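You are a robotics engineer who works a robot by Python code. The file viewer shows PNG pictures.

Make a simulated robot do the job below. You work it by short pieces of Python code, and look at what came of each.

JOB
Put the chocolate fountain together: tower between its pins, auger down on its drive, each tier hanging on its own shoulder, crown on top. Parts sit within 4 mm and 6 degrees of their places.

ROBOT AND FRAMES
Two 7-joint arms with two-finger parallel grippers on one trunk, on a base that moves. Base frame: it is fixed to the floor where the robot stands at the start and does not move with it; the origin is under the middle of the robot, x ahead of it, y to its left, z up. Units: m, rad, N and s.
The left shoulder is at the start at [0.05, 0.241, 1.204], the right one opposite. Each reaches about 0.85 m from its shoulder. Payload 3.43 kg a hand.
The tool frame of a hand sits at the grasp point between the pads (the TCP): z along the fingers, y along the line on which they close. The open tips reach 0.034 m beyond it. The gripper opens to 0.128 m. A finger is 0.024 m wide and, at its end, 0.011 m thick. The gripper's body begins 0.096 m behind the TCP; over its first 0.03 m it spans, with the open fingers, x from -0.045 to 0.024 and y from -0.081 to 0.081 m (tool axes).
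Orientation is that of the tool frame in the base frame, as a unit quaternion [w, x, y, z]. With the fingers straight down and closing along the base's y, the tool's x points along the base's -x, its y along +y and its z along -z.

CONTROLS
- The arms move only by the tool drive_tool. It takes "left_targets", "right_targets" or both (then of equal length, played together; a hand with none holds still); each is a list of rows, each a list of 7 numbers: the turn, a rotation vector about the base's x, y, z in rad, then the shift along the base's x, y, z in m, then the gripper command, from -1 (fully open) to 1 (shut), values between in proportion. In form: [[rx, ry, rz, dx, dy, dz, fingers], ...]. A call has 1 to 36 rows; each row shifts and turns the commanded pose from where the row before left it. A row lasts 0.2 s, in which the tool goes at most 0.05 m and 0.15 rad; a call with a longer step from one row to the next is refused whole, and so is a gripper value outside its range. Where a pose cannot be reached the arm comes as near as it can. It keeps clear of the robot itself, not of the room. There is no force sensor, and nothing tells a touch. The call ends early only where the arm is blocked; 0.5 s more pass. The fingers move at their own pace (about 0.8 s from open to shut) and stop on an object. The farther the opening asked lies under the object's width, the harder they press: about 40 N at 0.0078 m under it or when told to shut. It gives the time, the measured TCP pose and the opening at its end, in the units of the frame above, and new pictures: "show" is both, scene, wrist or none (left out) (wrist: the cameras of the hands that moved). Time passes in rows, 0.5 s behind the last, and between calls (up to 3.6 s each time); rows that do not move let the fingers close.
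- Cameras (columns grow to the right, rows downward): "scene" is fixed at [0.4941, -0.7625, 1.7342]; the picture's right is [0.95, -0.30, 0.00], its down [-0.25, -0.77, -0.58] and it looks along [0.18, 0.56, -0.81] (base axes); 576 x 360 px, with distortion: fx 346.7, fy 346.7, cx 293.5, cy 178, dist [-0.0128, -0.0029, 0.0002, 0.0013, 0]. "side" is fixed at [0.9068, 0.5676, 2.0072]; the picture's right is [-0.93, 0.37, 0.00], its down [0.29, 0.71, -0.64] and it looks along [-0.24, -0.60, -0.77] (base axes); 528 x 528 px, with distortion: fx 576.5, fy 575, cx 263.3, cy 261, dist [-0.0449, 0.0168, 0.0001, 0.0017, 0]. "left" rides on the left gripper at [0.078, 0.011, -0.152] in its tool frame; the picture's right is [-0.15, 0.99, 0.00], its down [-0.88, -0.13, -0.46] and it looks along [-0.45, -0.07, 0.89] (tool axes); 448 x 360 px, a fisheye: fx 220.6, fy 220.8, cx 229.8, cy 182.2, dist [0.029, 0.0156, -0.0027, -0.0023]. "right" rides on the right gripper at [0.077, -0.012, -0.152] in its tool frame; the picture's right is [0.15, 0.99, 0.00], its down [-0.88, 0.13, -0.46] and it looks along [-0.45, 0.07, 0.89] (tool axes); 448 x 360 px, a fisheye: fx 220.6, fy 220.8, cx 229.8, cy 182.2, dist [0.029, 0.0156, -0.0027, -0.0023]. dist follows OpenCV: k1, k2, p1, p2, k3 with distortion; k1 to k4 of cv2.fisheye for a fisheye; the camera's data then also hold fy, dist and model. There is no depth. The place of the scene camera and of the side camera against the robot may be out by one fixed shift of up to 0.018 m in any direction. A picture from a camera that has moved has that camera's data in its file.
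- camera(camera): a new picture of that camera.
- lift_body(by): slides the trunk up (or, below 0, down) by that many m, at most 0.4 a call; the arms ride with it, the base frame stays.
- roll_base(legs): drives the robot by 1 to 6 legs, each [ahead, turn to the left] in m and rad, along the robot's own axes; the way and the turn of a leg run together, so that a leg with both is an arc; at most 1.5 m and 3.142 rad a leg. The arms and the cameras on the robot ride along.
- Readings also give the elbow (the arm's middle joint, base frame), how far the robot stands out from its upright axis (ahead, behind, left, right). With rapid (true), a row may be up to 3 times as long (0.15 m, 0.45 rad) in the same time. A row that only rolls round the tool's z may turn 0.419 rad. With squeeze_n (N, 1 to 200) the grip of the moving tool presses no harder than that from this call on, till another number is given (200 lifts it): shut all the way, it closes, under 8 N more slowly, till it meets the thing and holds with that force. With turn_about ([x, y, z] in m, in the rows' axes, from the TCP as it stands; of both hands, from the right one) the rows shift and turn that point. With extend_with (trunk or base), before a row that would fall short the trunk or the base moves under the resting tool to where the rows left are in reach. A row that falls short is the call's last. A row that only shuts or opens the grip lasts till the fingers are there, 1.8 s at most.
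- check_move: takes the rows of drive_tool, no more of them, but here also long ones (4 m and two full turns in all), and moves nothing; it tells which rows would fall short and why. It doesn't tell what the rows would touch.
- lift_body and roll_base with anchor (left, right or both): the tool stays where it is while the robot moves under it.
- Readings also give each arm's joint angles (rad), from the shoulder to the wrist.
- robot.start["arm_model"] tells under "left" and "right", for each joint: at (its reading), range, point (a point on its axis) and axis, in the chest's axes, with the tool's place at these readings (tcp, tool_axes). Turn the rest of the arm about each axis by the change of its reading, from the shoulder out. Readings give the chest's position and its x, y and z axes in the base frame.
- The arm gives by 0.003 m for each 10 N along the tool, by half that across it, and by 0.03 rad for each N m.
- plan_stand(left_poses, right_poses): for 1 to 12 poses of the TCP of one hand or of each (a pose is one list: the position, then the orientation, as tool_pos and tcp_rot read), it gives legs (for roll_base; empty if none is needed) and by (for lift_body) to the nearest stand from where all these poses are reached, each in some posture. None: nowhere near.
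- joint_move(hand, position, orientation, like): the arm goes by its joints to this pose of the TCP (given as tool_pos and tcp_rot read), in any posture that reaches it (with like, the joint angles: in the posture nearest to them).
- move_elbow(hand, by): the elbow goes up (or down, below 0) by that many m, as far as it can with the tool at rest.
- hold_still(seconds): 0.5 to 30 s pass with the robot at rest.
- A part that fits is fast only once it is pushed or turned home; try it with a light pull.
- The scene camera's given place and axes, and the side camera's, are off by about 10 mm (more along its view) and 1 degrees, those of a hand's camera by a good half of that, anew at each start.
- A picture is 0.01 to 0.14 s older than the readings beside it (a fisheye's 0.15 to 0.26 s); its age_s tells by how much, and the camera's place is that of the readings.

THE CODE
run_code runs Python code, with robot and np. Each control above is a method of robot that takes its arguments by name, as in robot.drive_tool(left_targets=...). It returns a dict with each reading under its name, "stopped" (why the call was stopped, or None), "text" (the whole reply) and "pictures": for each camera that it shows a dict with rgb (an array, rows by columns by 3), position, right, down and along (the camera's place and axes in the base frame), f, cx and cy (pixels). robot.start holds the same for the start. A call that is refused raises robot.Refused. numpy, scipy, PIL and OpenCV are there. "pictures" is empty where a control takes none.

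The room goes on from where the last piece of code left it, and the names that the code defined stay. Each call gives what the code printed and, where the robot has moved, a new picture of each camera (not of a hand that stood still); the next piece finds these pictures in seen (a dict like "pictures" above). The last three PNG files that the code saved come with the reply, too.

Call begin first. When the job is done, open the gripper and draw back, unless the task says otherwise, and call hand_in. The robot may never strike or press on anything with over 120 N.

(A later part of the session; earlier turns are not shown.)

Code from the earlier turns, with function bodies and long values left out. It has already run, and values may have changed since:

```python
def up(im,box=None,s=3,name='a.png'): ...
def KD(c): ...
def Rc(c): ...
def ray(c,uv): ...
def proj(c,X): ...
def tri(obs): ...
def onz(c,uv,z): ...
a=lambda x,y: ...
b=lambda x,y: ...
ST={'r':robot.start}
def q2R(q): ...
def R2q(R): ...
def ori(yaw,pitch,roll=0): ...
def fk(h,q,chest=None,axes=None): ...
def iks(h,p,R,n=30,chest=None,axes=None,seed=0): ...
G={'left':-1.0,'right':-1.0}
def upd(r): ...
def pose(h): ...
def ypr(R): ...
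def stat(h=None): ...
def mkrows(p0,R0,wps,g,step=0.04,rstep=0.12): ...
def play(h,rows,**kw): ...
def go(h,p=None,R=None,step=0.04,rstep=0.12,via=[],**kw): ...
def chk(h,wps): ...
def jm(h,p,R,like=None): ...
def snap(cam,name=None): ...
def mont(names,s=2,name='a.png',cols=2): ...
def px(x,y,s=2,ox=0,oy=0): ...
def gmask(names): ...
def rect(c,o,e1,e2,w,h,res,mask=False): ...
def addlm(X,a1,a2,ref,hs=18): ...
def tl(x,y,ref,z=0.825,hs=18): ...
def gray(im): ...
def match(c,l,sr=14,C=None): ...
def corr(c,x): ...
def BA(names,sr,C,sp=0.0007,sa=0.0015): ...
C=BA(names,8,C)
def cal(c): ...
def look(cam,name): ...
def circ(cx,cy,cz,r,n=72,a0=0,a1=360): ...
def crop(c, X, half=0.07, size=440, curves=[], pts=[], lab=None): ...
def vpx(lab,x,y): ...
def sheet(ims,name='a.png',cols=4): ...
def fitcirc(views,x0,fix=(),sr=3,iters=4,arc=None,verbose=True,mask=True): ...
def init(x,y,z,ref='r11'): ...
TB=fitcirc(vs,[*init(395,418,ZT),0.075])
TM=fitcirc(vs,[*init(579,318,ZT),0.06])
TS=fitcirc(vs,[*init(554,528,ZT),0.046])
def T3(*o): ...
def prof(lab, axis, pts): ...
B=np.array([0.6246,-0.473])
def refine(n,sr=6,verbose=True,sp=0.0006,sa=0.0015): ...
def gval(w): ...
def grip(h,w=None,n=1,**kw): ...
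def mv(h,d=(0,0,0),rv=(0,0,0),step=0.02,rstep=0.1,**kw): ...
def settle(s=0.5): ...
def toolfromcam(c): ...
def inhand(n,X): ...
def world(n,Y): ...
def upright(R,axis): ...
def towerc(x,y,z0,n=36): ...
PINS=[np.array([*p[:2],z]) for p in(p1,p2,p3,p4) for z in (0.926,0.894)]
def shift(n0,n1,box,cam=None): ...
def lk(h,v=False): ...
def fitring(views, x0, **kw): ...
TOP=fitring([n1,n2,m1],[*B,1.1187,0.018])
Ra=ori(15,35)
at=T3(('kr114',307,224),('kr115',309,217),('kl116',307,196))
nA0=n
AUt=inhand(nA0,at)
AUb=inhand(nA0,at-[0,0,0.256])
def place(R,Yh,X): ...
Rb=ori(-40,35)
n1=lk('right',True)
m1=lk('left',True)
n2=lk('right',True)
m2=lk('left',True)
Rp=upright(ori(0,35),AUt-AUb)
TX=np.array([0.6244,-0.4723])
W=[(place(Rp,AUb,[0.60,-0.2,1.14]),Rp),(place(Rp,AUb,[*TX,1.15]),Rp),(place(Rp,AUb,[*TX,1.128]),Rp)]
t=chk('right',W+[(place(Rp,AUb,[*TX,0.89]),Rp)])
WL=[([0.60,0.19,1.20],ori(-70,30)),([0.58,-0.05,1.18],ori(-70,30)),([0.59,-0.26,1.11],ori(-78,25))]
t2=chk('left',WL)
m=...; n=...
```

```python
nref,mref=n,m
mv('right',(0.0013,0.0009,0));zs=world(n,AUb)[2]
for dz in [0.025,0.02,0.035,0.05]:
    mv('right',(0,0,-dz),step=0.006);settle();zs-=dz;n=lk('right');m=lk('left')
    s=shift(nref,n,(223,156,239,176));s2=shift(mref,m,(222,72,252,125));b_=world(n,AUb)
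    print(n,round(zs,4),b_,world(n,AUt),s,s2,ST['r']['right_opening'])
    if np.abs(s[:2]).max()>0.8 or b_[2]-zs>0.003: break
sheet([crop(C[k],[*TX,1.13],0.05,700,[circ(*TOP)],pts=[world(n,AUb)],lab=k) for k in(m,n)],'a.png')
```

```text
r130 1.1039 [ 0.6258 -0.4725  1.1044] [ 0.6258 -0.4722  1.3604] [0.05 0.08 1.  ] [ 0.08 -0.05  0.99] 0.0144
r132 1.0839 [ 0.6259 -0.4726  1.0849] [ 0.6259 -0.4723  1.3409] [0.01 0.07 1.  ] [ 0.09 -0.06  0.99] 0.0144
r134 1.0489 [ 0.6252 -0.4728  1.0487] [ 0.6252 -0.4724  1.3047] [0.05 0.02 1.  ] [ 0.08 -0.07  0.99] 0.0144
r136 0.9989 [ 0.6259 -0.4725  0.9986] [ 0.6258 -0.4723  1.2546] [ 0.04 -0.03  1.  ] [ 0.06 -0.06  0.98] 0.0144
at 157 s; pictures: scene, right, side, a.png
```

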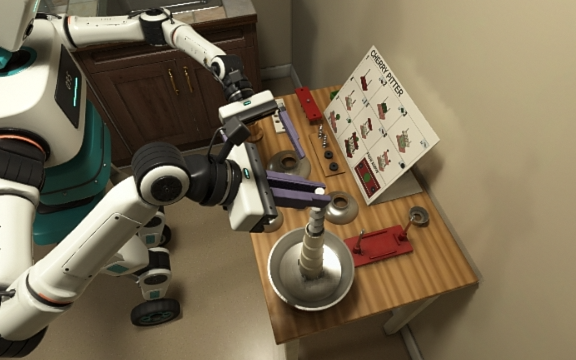

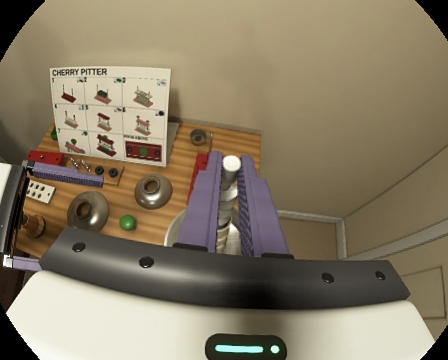

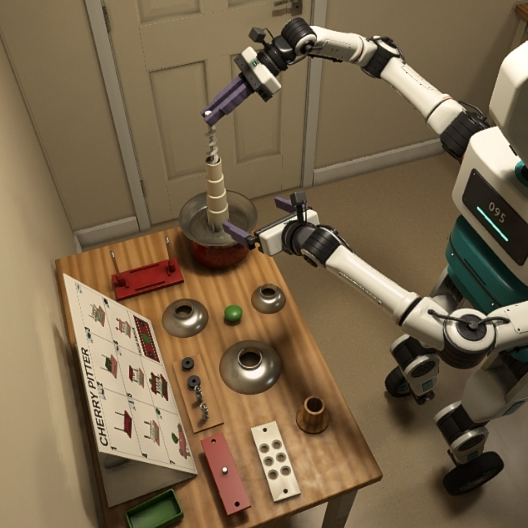

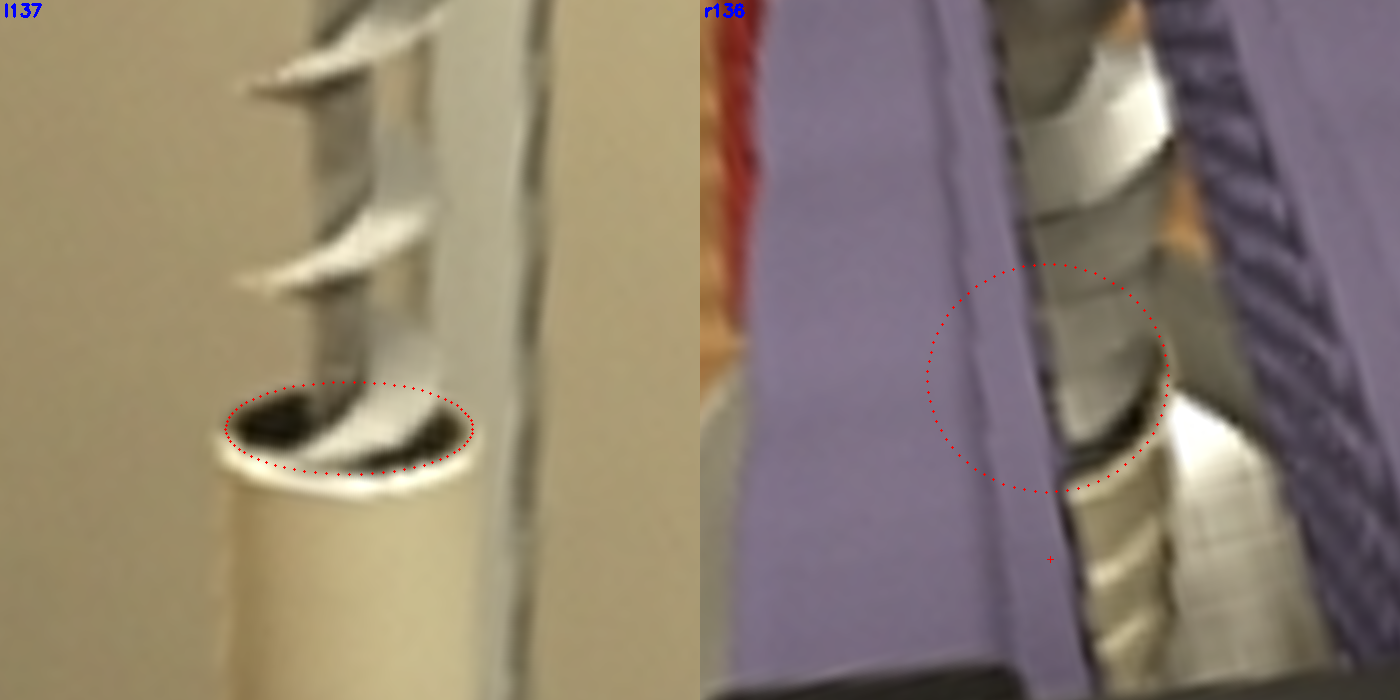

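```python
mv('right',(-0.0008,-0.0003,0))
for dz in [0.05,0.033,0.006,0.004,0.003,0.003,0.003,0.002,0.002,0.002]:
    mv('right',(0,0,-dz),step=0.006 if dz>0.01 else 0.002);settle();zs-=dz;n=lk('right');m=lk('left')
    s=shift(nref,n,(223,156,239,176));s2=shift(mref,m,(222,82,252,125));b_=world(n,AUb)
    print(n,round(zs,4),b_,world(n,AUt),s,s2,ST['r']['right_opening'])
    if np.abs(s[:2]).max()>0.6 or b_[2]-zs>0.0018: break
sheet([crop(C[k],[*TX,1.13],0.05,700,[circ(*TOP)],pts=[world(n,AUt)],lab=k) for k in(m,n)],'a.png')
```

```text
r138 0.9489 [ 0.6244 -0.473   0.9485] [ 0.6242 -0.4728  1.2045] [ 0.04 -0.03  1.  ] [ 0.04 -0.07  0.97] 0.0144
r140 0.9159 [ 0.6246 -0.4724  0.9153] [ 0.6243 -0.472   1.1713] [ 0.08 -0.06  0.99] [-0.01 -0.06  0.96] 0.0144
r142 0.9099 [ 0.626  -0.472   0.9095] [ 0.6259 -0.4718  1.1655] [ 0.07 -0.05  0.99] [-0.04 -0.04  0.94] 0.0144
r144 0.9059 [ 0.625  -0.4725  0.9056] [ 0.6249 -0.472   1.1616] [ 0.09 -0.03  0.99] [-0.04 -0.05  0.93] 0.0144
r146 0.9029 [ 0.6248 -0.4723  0.9027] [ 0.6246 -0.4719  1.1587] [ 0.08 -0.02  0.99] [-0.05 -0.04  0.93] 0.0144
r148 0.8999 [ 0.625  -0.4726  0.9002] [ 0.625  -0.4721  1.1562] [ 0.08 -0.01  0.99] [-0.06 -0.04  0.92] 0.0144
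r150 0.8969 [ 0.6249 -0.4726  0.8966] [ 0.6249 -0.4722  1.1526] [ 0.08 -0.    0.99] [-0.07 -0.04  0.92] 0.0144
r152 0.8949 [ 0.6253 -0.4728  0.8948] [ 0.6253 -0.4725  1.1508] [ 0.05 -0.    1.  ] [-0.08 -0.05  0.92] 0.0144
r154 0.8929 [ 0.6253 -0.4726  0.8922] [ 0.6251 -0.4723  1.1482] [ 0.08 -0.02  0.99] [-0.08 -0.05  0.92] 0.0144
r156 0.8909 [ 0.6246 -0.4724  0.893 ] [ 0.624  -0.4716  1.149 ] [ 0.07 -0.02  1.  ] [-0.21 -0.01  0.92] 0.0144
at 171 s; pictures: scene, right, side, a.png
```

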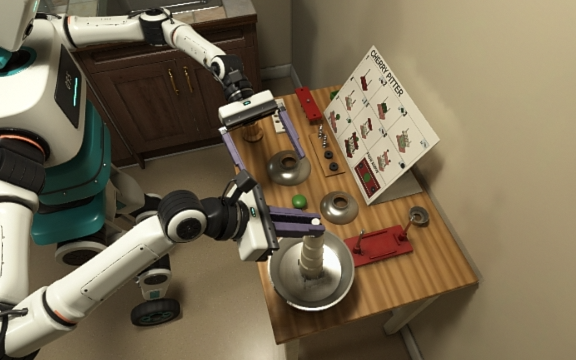

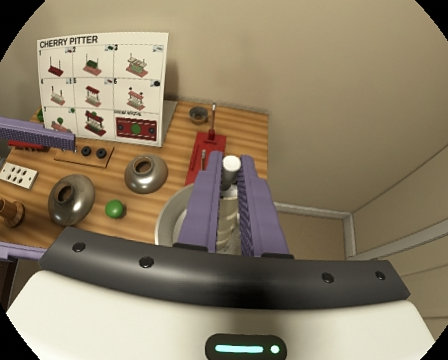

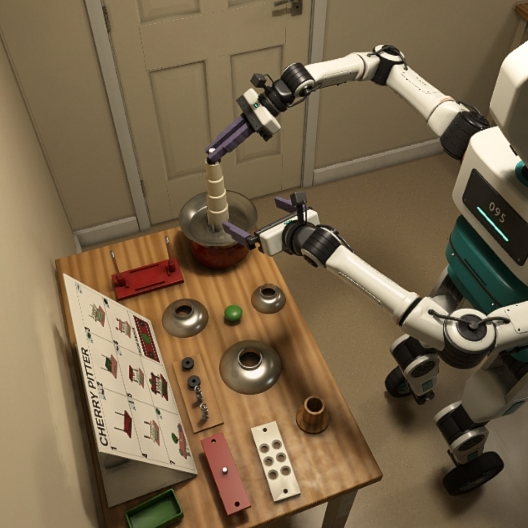

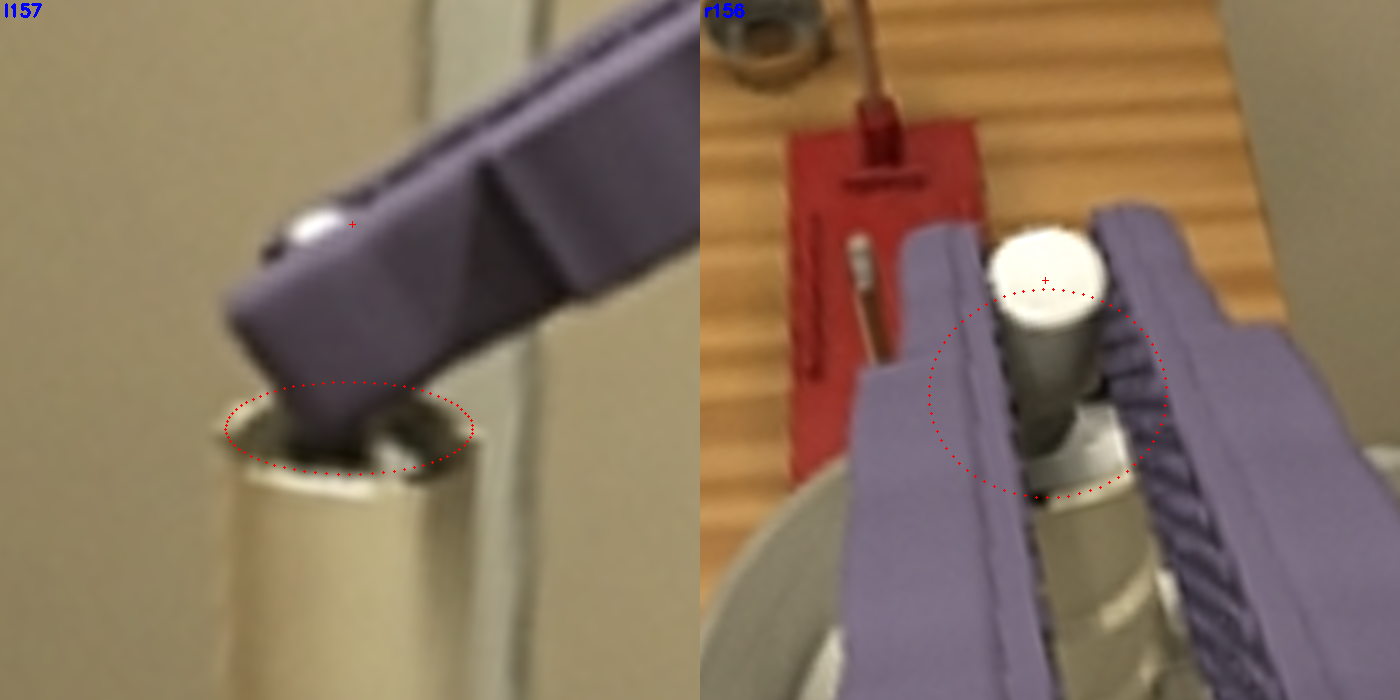

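```python
mv('right',(0,0,0.001));grip('right',0.03);grip('right',0.06);settle()
mv('right',(-0.05,0,0.04),step=0.015);grip('right',0.1283);mv('right',(-0.03,0,0.0));settle();stat('right');n=lk('right',True);m=lk('left',True)
TOP2=fitring([n,m],TOP);print(TOP2)
sheet([crop(C[k],[*TX,1.13],0.04,600,[circ(*TOP)],pts=[[*B,1.149]],lab='k'+k) for k in(m,n)]+[crop(C[m],[*B,0.91],0.05,600,pts=PINS,lab=m)],'a.png')
```

```text
right [ 0.526  -0.4714  1.1924] ypr [-0.11 34.97  0.2 ] open 0.1282 q [ 2.12  1.7  -1.64  2.03 -1.75  1.12  0.38] elb [0.078, -0.5483, 1.1925]
base [0.0388, 0.0024, 0.0] chest [0.0412, 0.0002, 1.2029] t 178.1
r158 31 before [-0.16  0.48] corr [-1.  -0.6 -0.4  0.2  0.9 -0.1] res 0.04
l159 5 before [0.28 0.14] corr [-0.4  0.2 -0.2 -0.1  0.1  0.8] res 0.04
[ 0.6247 -0.472   1.1181  0.018 ]
at 178 s; pictures: scene, right, side, a.png
```

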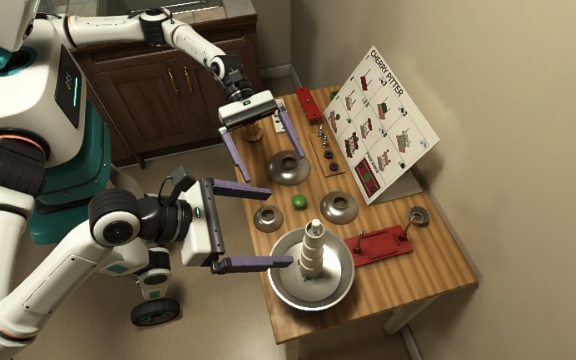

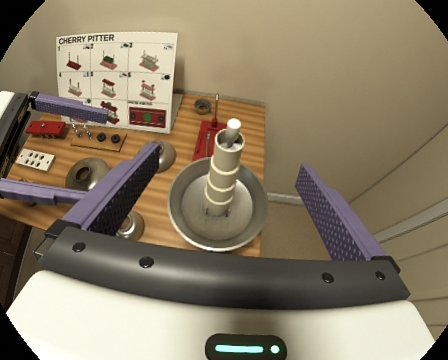

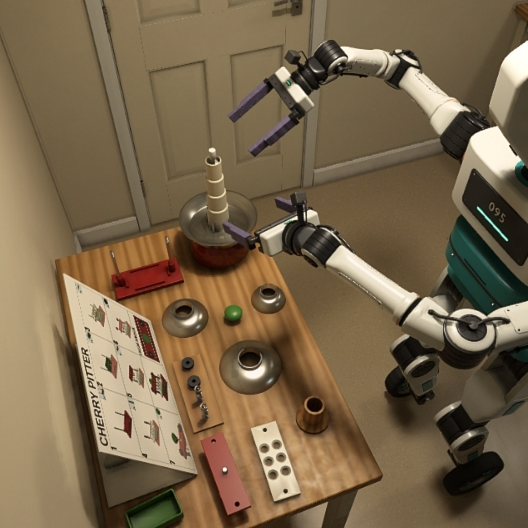

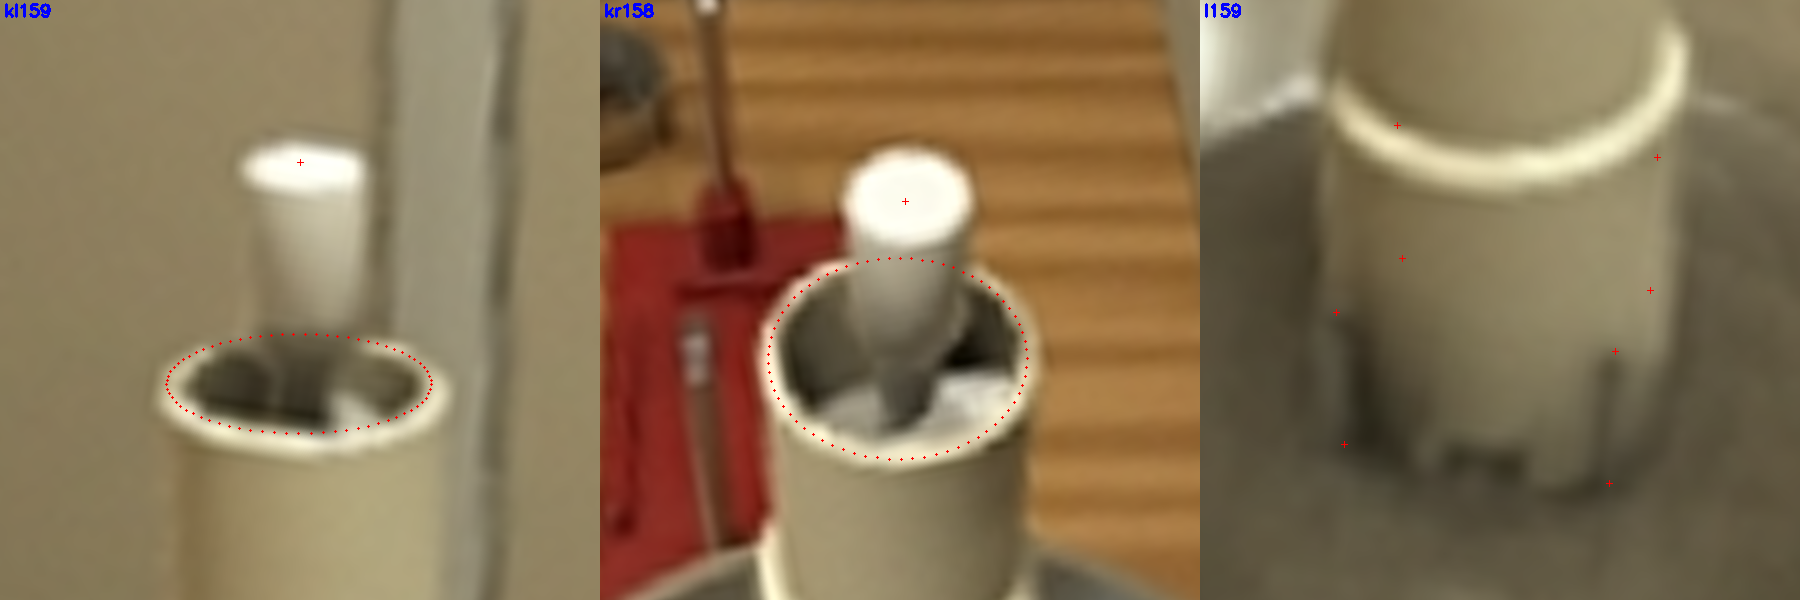

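```python
sheet([crop(C[k],[*T[:2],0.825],0.06,600,lab=l+k) for T,l,k in [(TB,'B','l125'),(TM,'M','l125'),(TS,'S','l125'),(TB,'B','r7'),(TM,'M','r5'),(TS,'S','l11')]],'a.png',3)
vs2=['r5','r6','r7','r8','r9','r10','r11','l3','l4','l5','l6','l7','l125','l127','r3','r2']
for T,r0 in [(TB,0.0275),(TM,0.0245),(TS,0.0215)]:
    for z in (0.838,0.843):
        print(fitring(vs2 if T is not TS else ['l4','l8','l11','l7','l6','r11','l125','r10'],[*T[:2],z,r0]))
```

```text
[ 0.6847 -0.0854  0.8396  0.0267]
[ 0.6847 -0.0854  0.8396  0.0267]
[ 0.7889 -0.2788  0.8407  0.0238]
[ 0.7889 -0.2788  0.8408  0.0238]
[ 0.569  -0.2537  0.8415  0.0208]
[ 0.569  -0.2537  0.8415  0.0208]
at 178 s; pictures: a.png
```

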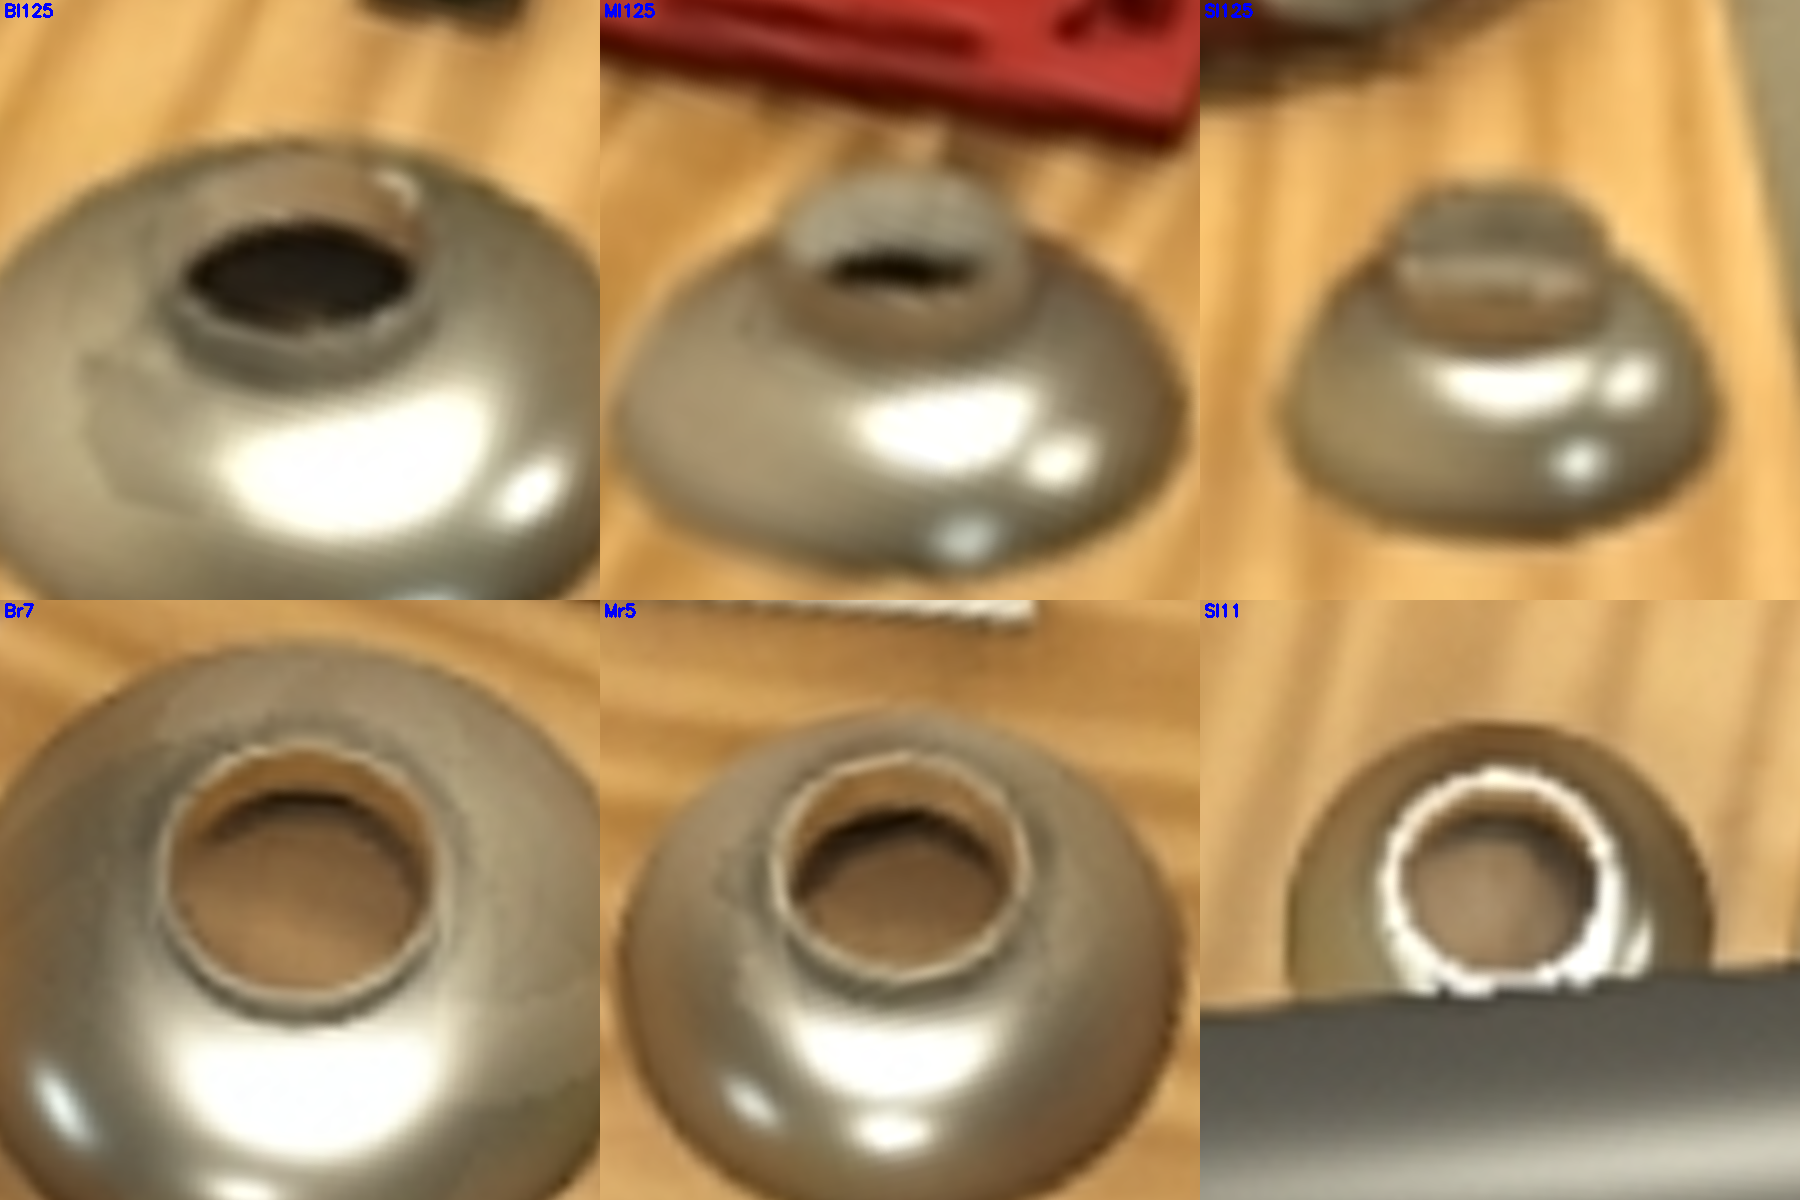

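```python
WL=[([0.57,-0.05,1.16],ori(-70,30)),([0.62,0.16,1.08],ori(-80,30)),([0.68,0.17,0.99],ori(-85,25))]
t=chk('left',WL);print(t)
if t.startswith('every'): go('left',*WL[-1],via=WL[:-1]);settle();stat('left')
def corner_tcp(R,X,beyond=0.003):
    hd=R[:,2].copy();hd[2]=0;hd/=np.linalg.norm(hd)
    return np.array(X,float)+beyond*hd-R@np.array([-0.012,0,0.034])
TB[:2]=[0.6845,-0.0854];TM[:2]=[0.7891,-0.2788]
for yaw,pit in [(0,30),(10,30),(0,35),(10,35),(20,30)]:
    R=ori(yaw,pit);R2=ori(0,pit);pg=corner_tcp(R,[*TB[:2],0.830])
    W=[([0.52,-0.25,1.15],R),(pg+[-0.02,0,0.08],R),(pg,R),(pg+[0,0,0.1],R),([0.6,-0.2,1.23],R2),([0.6,-0.473,1.23],R2),([0.6,-0.473,0.99],R2)]
    print(yaw,pit,pg,chk('right',W))
```

```text
every row is in reach
left [0.6804 0.1698 0.9914] ypr [-85.44  25.2   -0.08] open 0.1283 q [ 1.28  0.47 -1.18  0.51 -0.78  1.45 -1.63] elb [0.3642, 0.3667, 1.1319]
base [0.0388, 0.0024, 0.0] chest [0.0394, 0.0007, 1.2049] t 182.0
0 30 [ 0.6641 -0.0854  0.8574] every row is in reach
10 30 [ 0.6644 -0.089   0.8574] right hand would fall short: row 2, 3, 4 (row 2: joint 5 at its end (1 is at the shoulder); short by 0.062 m and 0.0 rad; another posture of the arm reaches the last pose; with extend_with the robot looks for a place from which the rows are in reach)
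0 35 [ 0.6665 -0.0854  0.8593] every row is in reach
10 35 [ 0.6668 -0.0885  0.8593] right hand would fall short: row 3 (row 3: joint 5 at its end (1 is at the shoulder); short by 0.023 m and 0.0 rad; another posture of the arm reaches the last pose; with extend_with the robot looks for a place from which the rows are in reach)
20 30 [ 0.6653 -0.0924  0.8574] right hand would fall short: row 2, 3, 4 (row 2: joint 5 at its end (1 is at the shoulder); short by 0.022 m and 0.0 rad; another posture of the arm reaches the last pose; with extend_with the robot looks for a place from which the rows are in reach)
at 182 s; pictures: scene, left, side
```

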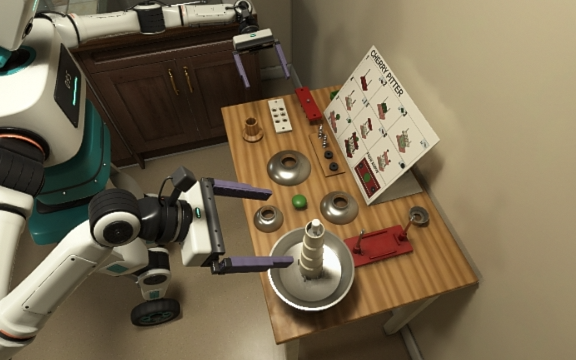

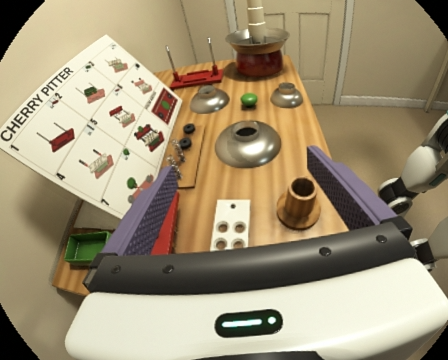

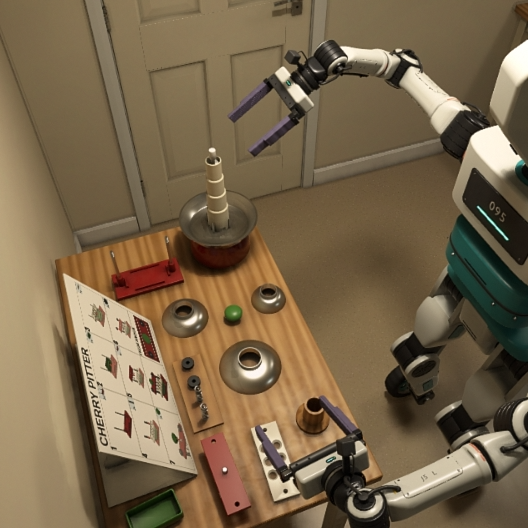

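```python
Rg=ori(0,35);pg=corner_tcp(Rg,[*TB[:2],0.830])
G['right']=gval(0.08)
go('right',pg+[-0.02,0,0.08],Rg,via=[([0.52,-0.25,1.15],Rg)]);stat('right')
go('right',pg+[0,0,0.02],Rg,step=0.015);settle();stat('right');n=lk('right',True);m=lk('left',True)
def finger(n,w):
    pts=[]
    for sy in(-1,1):
        for t in np.linspace(0,1,9): pts+=[[-0.012+0.024*t,sy*w/2,0.034],[-0.012,sy*w/2,0.034-0.04*t],[0.012,sy*w/2,0.034-0.04*t]]
    return world(n,pts)
def tierc(T,rc,dz=0): return [circ(T[0],T[1],0.841+dz,rc,48),circ(T[0],T[1],0.828+dz,rc+0.001,48),circ(T[0],T[1],0.7995+dz,T[3],72)]
print(toolfromcam(C[n])[0]-pg)
sheet([crop(C[k],[*TB[:2],0.84],0.08,800,tierc(TB,0.0268)+[finger(n,0.08)],lab=k) for k in(n,m)],'a.png')
```

```text
right [ 0.6481 -0.0862  0.9389] ypr [ 0.26 34.97  0.  ] open 0.0802 q [ 1.52  0.44 -1.92  1.78 -2.74  1.21  1.75] elb [0.3773, -0.3561, 1.1787]
base [0.0419, 0.0012, 0.008] chest [0.0395, -0.0006, 1.2018] t 185.4
right [ 0.6642 -0.0844  0.8796] ypr [ 0.2  34.82  0.11] open 0.0802 q [ 1.4   0.38 -1.95  1.6  -2.84  1.11  1.8 ] elb [0.3797, -0.3387, 1.1429]
base [0.042, 0.0013, 0.008] chest [0.0398, 0.0005, 1.2036] t 187.3
r160 18 before [-0.68  0.96] corr [-2.6 -0.3 -1.2 -0.8  0.5  0.3] res 0.07
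l161 23 before [-0.44  0.72] corr [-0.9  0.6 -0.1 -1.4  1.1  0. ] res 0.04
[-0.001   0.0018  0.0204]
at 187 s; pictures: scene, right, side, a.png
```

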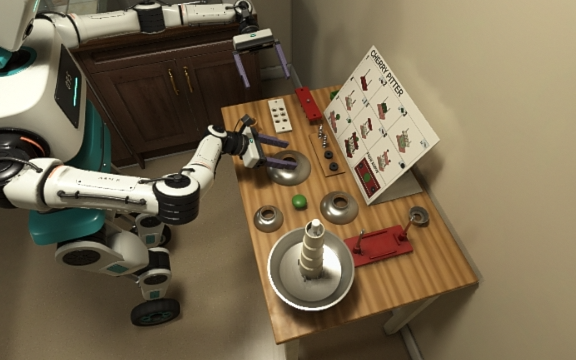

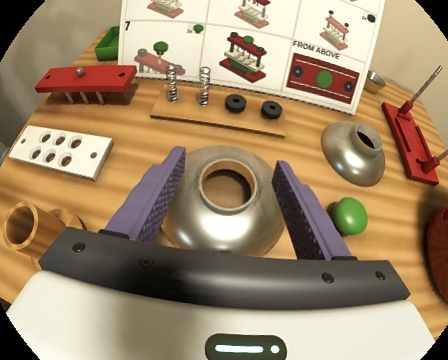

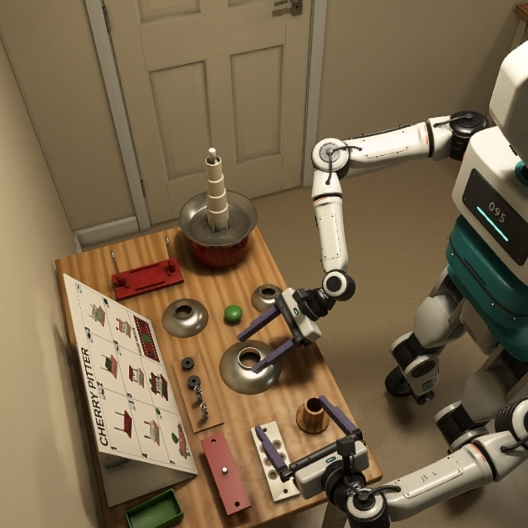

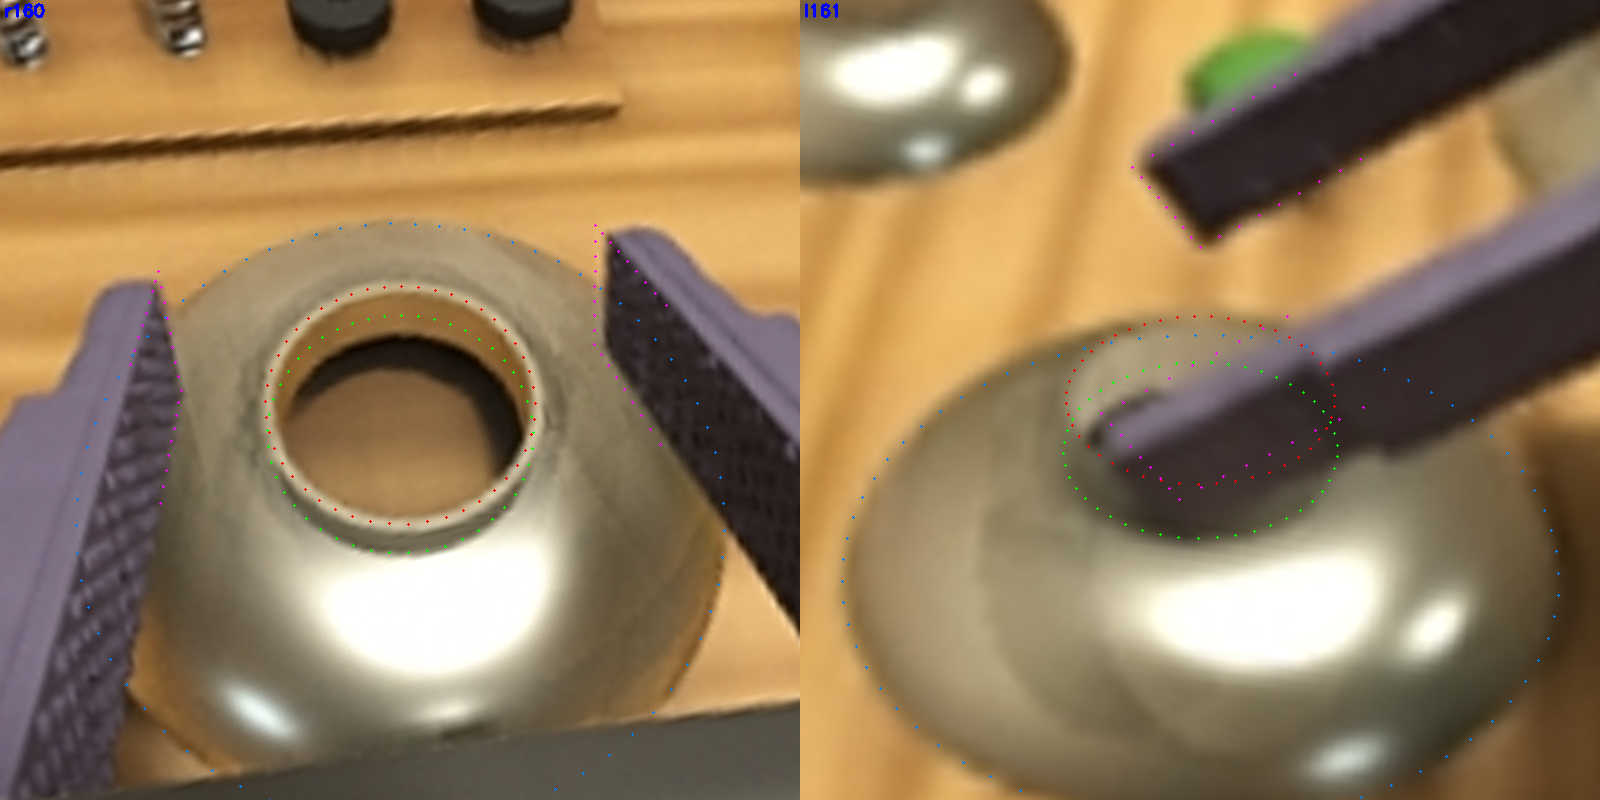

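```python
print(robot.check_move(right_targets=[[0,0,0,0.002,-0.0008,-0.021,G['right']]])['text'])
mv('right',(0.002,-0.0008,-0.021),step=0.006);settle();stat('right');n=lk('right',True);m=lk('left',True)
p,R=toolfromcam(C[n]);print(p-pg,ypr(R))
sheet([crop(C[k],[*TB[:2],0.84],0.06,800,tierc(TB,0.0268)+[finger(n,0.08)],lab=k) for k in(n,m)],'a.png')
```

```text
every row is in reach
right [ 0.6671 -0.0847  0.859 ] ypr [ 0.2  34.82  0.11] open 0.0802 q [ 1.39  0.35 -2.    1.56 -2.86  1.08  1.85] elb [0.3791, -0.3324, 1.1415]
base [0.042, 0.0013, 0.008] chest [0.0404, 0.0003, 1.2002] t 189.0
r162 16 before [-0.4  -0.44] corr [-3.2 -0.1 -0.1 -0.8 -2.1  0.2] res 0.07
l163 23 before [-0.46  0.65] corr [-1.   0.8 -0.  -1.6  0.8 -0. ] res 0.05
[0.0015 0.0013 0.0004] [ 0.22 35.    0.11]
at 189 s; pictures: scene, right, side, a.png
```

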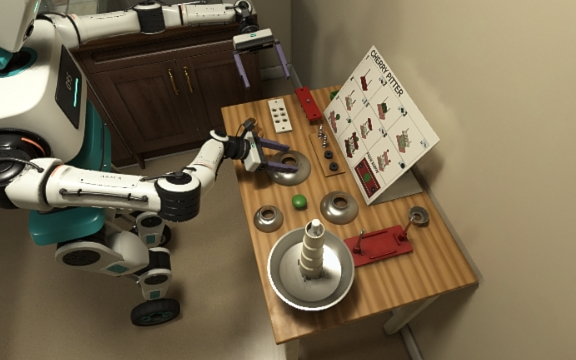

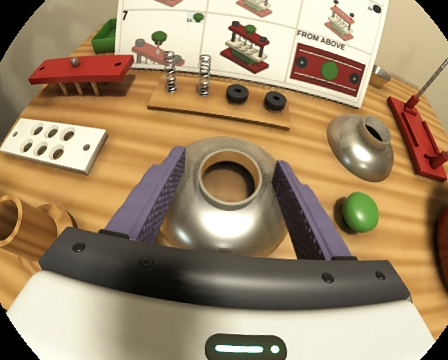

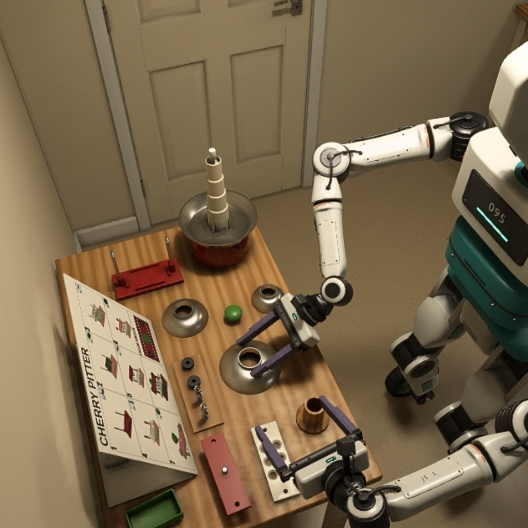

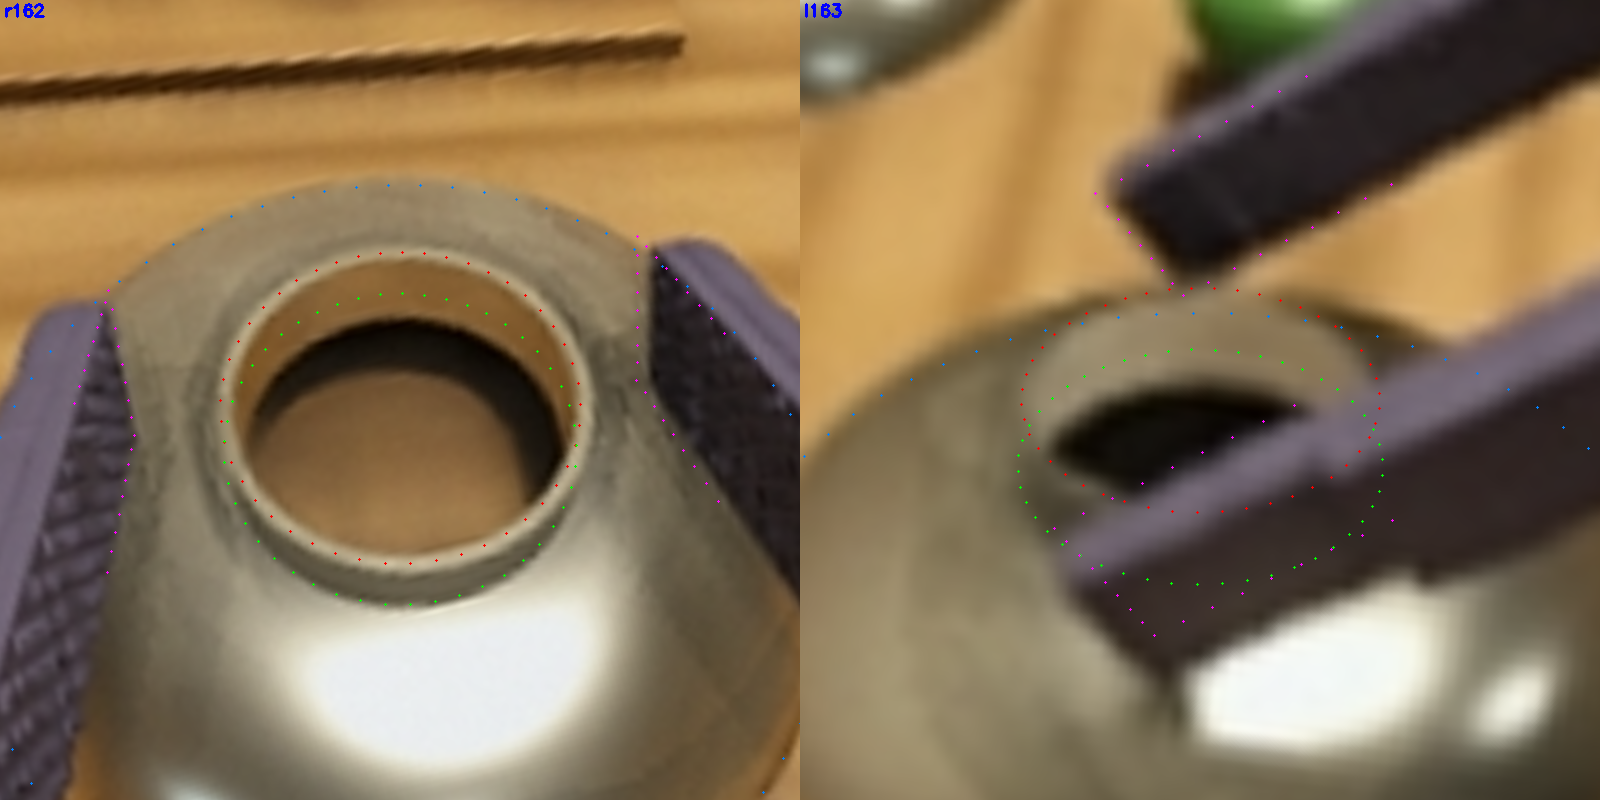

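```python
mv('right',(0,-0.0003,-0.0015));settle();nG0=lk('right')
grip('right',None,squeeze_n=25);settle();stat('right');nG1=lk('right',True)
mv('right',(0,0,0.04),step=0.008);settle();stat('right');n=lk('right',True);m=lk('left')
BOX=(200,148,262,210)
print(shift(nG0,nG1,BOX),shift(nG1,n,BOX))
TH=[inhand(nG1,c_) for c_ in tierc(TB,0.0268)]
sheet([crop(C[k],world(n,TH[0].mean(0)),0.08,800,[world(n,t) for t in TH],lab=k) for k in(n,m)],'a.png')
```

```text
right [ 0.6674 -0.0843  0.8576] ypr [ 0.1  34.97  0.05] open 0.0552 q [ 1.39  0.35 -2.01  1.55 -2.86  1.08  1.85] elb [0.3788, -0.3316, 1.1375]
base [0.042, 0.0013, 0.008] chest [0.0404, 0.0003, 1.2002] t 192.0
r165 16 before [-0.7  -0.57] corr [-1.6  0.1 -1.8 -0.9 -1.3 -0.4] res 0.09
right [ 0.6669 -0.084   0.8959] ypr [ 0.05 35.08  0.15] open 0.0552 q [ 1.46  0.38 -1.98  1.62 -2.79  1.11  1.81] elb [0.3834, -0.3399, 1.1632]
base [0.042, 0.0013, 0.008] chest [0.0399, -0.0002, 1.2055] t 193.9
r166 22 before [-0.05 -0.43] corr [ 0.5 -0.2  1.4 -0.3 -1.   0.8] res 0.06
[-1.06 -0.12  0.94] [-0.46  0.44  0.8 ]
at 194 s; pictures: scene, right, side, a.png
```

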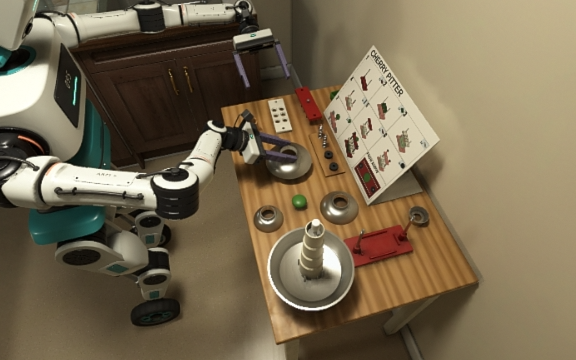

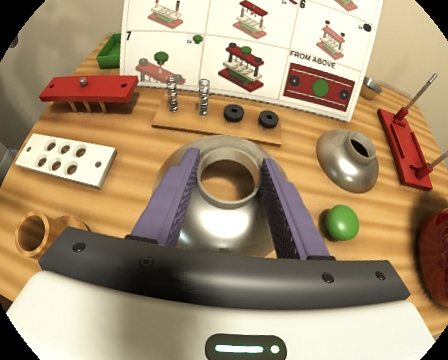

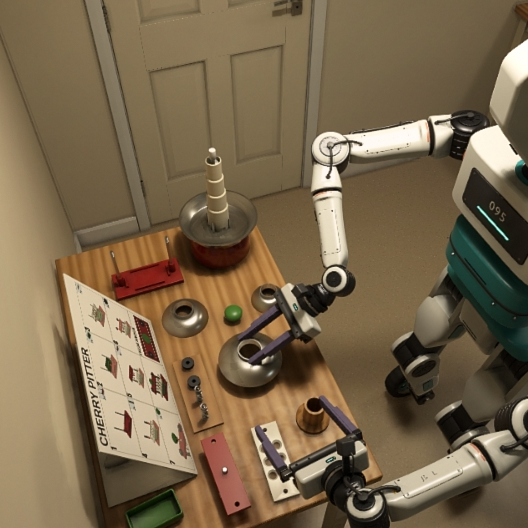

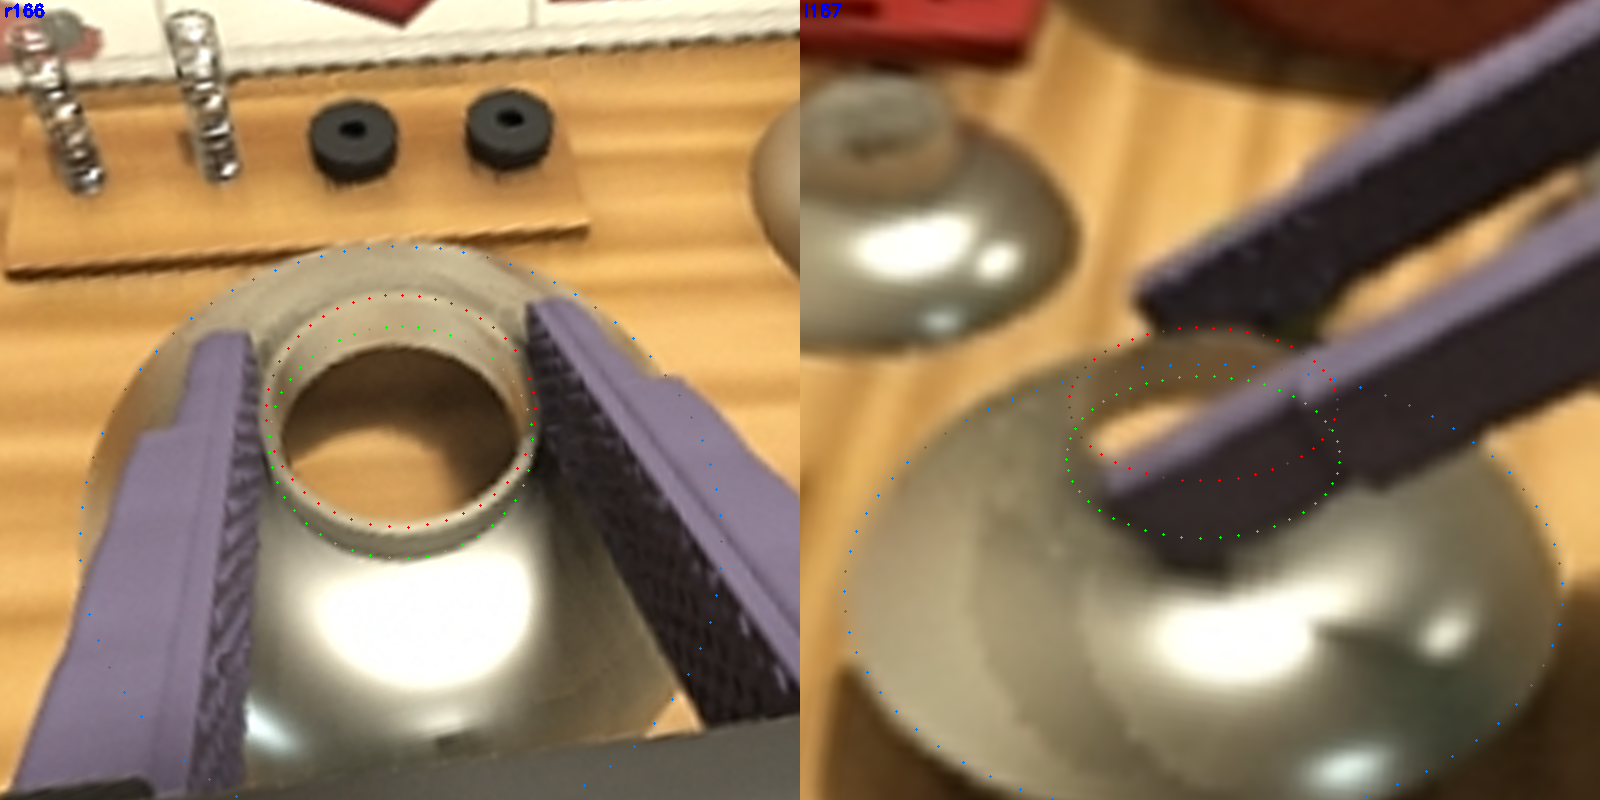

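```python
Tt=inhand(nG1,[*TB[:2],0.841])+[0,-0.0006,0];Tax=inhand(nG1,[*TB[:2],1.841])-inhand(nG1,[*TB[:2],0.841])
Rp=upright(ori(0,35),Tax);print(Tt,ypr(Rp))
TX=np.array([0.6246,-0.4721])
W=[(place(Rp,Tt,[0.66,-0.10,1.02]),Rp),(place(Rp,Tt,[0.63,-0.25,1.215]),Rp),(place(Rp,Tt,[*TX,1.215]),Rp)]
t=chk('right',W+[(place(Rp,Tt,[*TX,0.98]),Rp)]);print(t)
WL=[([0.62,0.16,1.10],ori(-80,30)),([0.58,-0.05,1.14],ori(-72,30)),([0.595,-0.245,1.08],ori(-80,22))]
t2=chk('left',WL);print(t2)
if t.startswith('every'):
    go('right',*W[2],via=W[:2],step=0.03);settle();stat('right')
    if t2.startswith('every'): go('left',*WL[-1],via=WL[:-1]);settle();stat('left')
    n=lk('right',True);m=lk('left',True);print(world(n,Tt))
    sheet([crop(C[k],[*TX,1.16],0.09,800,[circ(*TOP)]+[world(n,t) for t in TH],lab=k) for k in(m,n)],'a.png')
```

```text
[-0.004   0.0005  0.0229] [-0.   34.97  0.12]
every row is in reach
every row is in reach
right [ 0.609  -0.4722  1.2345] ypr [-0.15 35.08  0.05] open 0.0552 q [ 2.09  1.4  -1.63  1.7  -1.73  1.1   0.35] elb [0.1558, -0.543, 1.2407]
base [0.042, 0.0013, 0.008] chest [0.0407, 0.0015, 1.2035] t 199.3
left [ 0.5953 -0.243   1.0795] ypr [-79.79  22.01   0.24] open 0.1283 q [ 1.38  0.01 -1.4   1.11 -1.22  0.55 -0.65] elb [0.3941, 0.2243, 1.1519]
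base [0.042, 0.0013, 0.008] chest [0.0403, -0.0014, 1.2083] t 203.5
r168 25 before [0.47 0.67] corr [-1.3  1.9 -0.7 -0.   0.7  0.6] res 0.03
l169 5 before [0.05 0.37] corr [-1.9  0.3  0.5 -0.   0.3  0.1] res 0.04
[ 0.6249 -0.4733  1.2178]
at 204 s; pictures: scene, right, left, side, a.png
```

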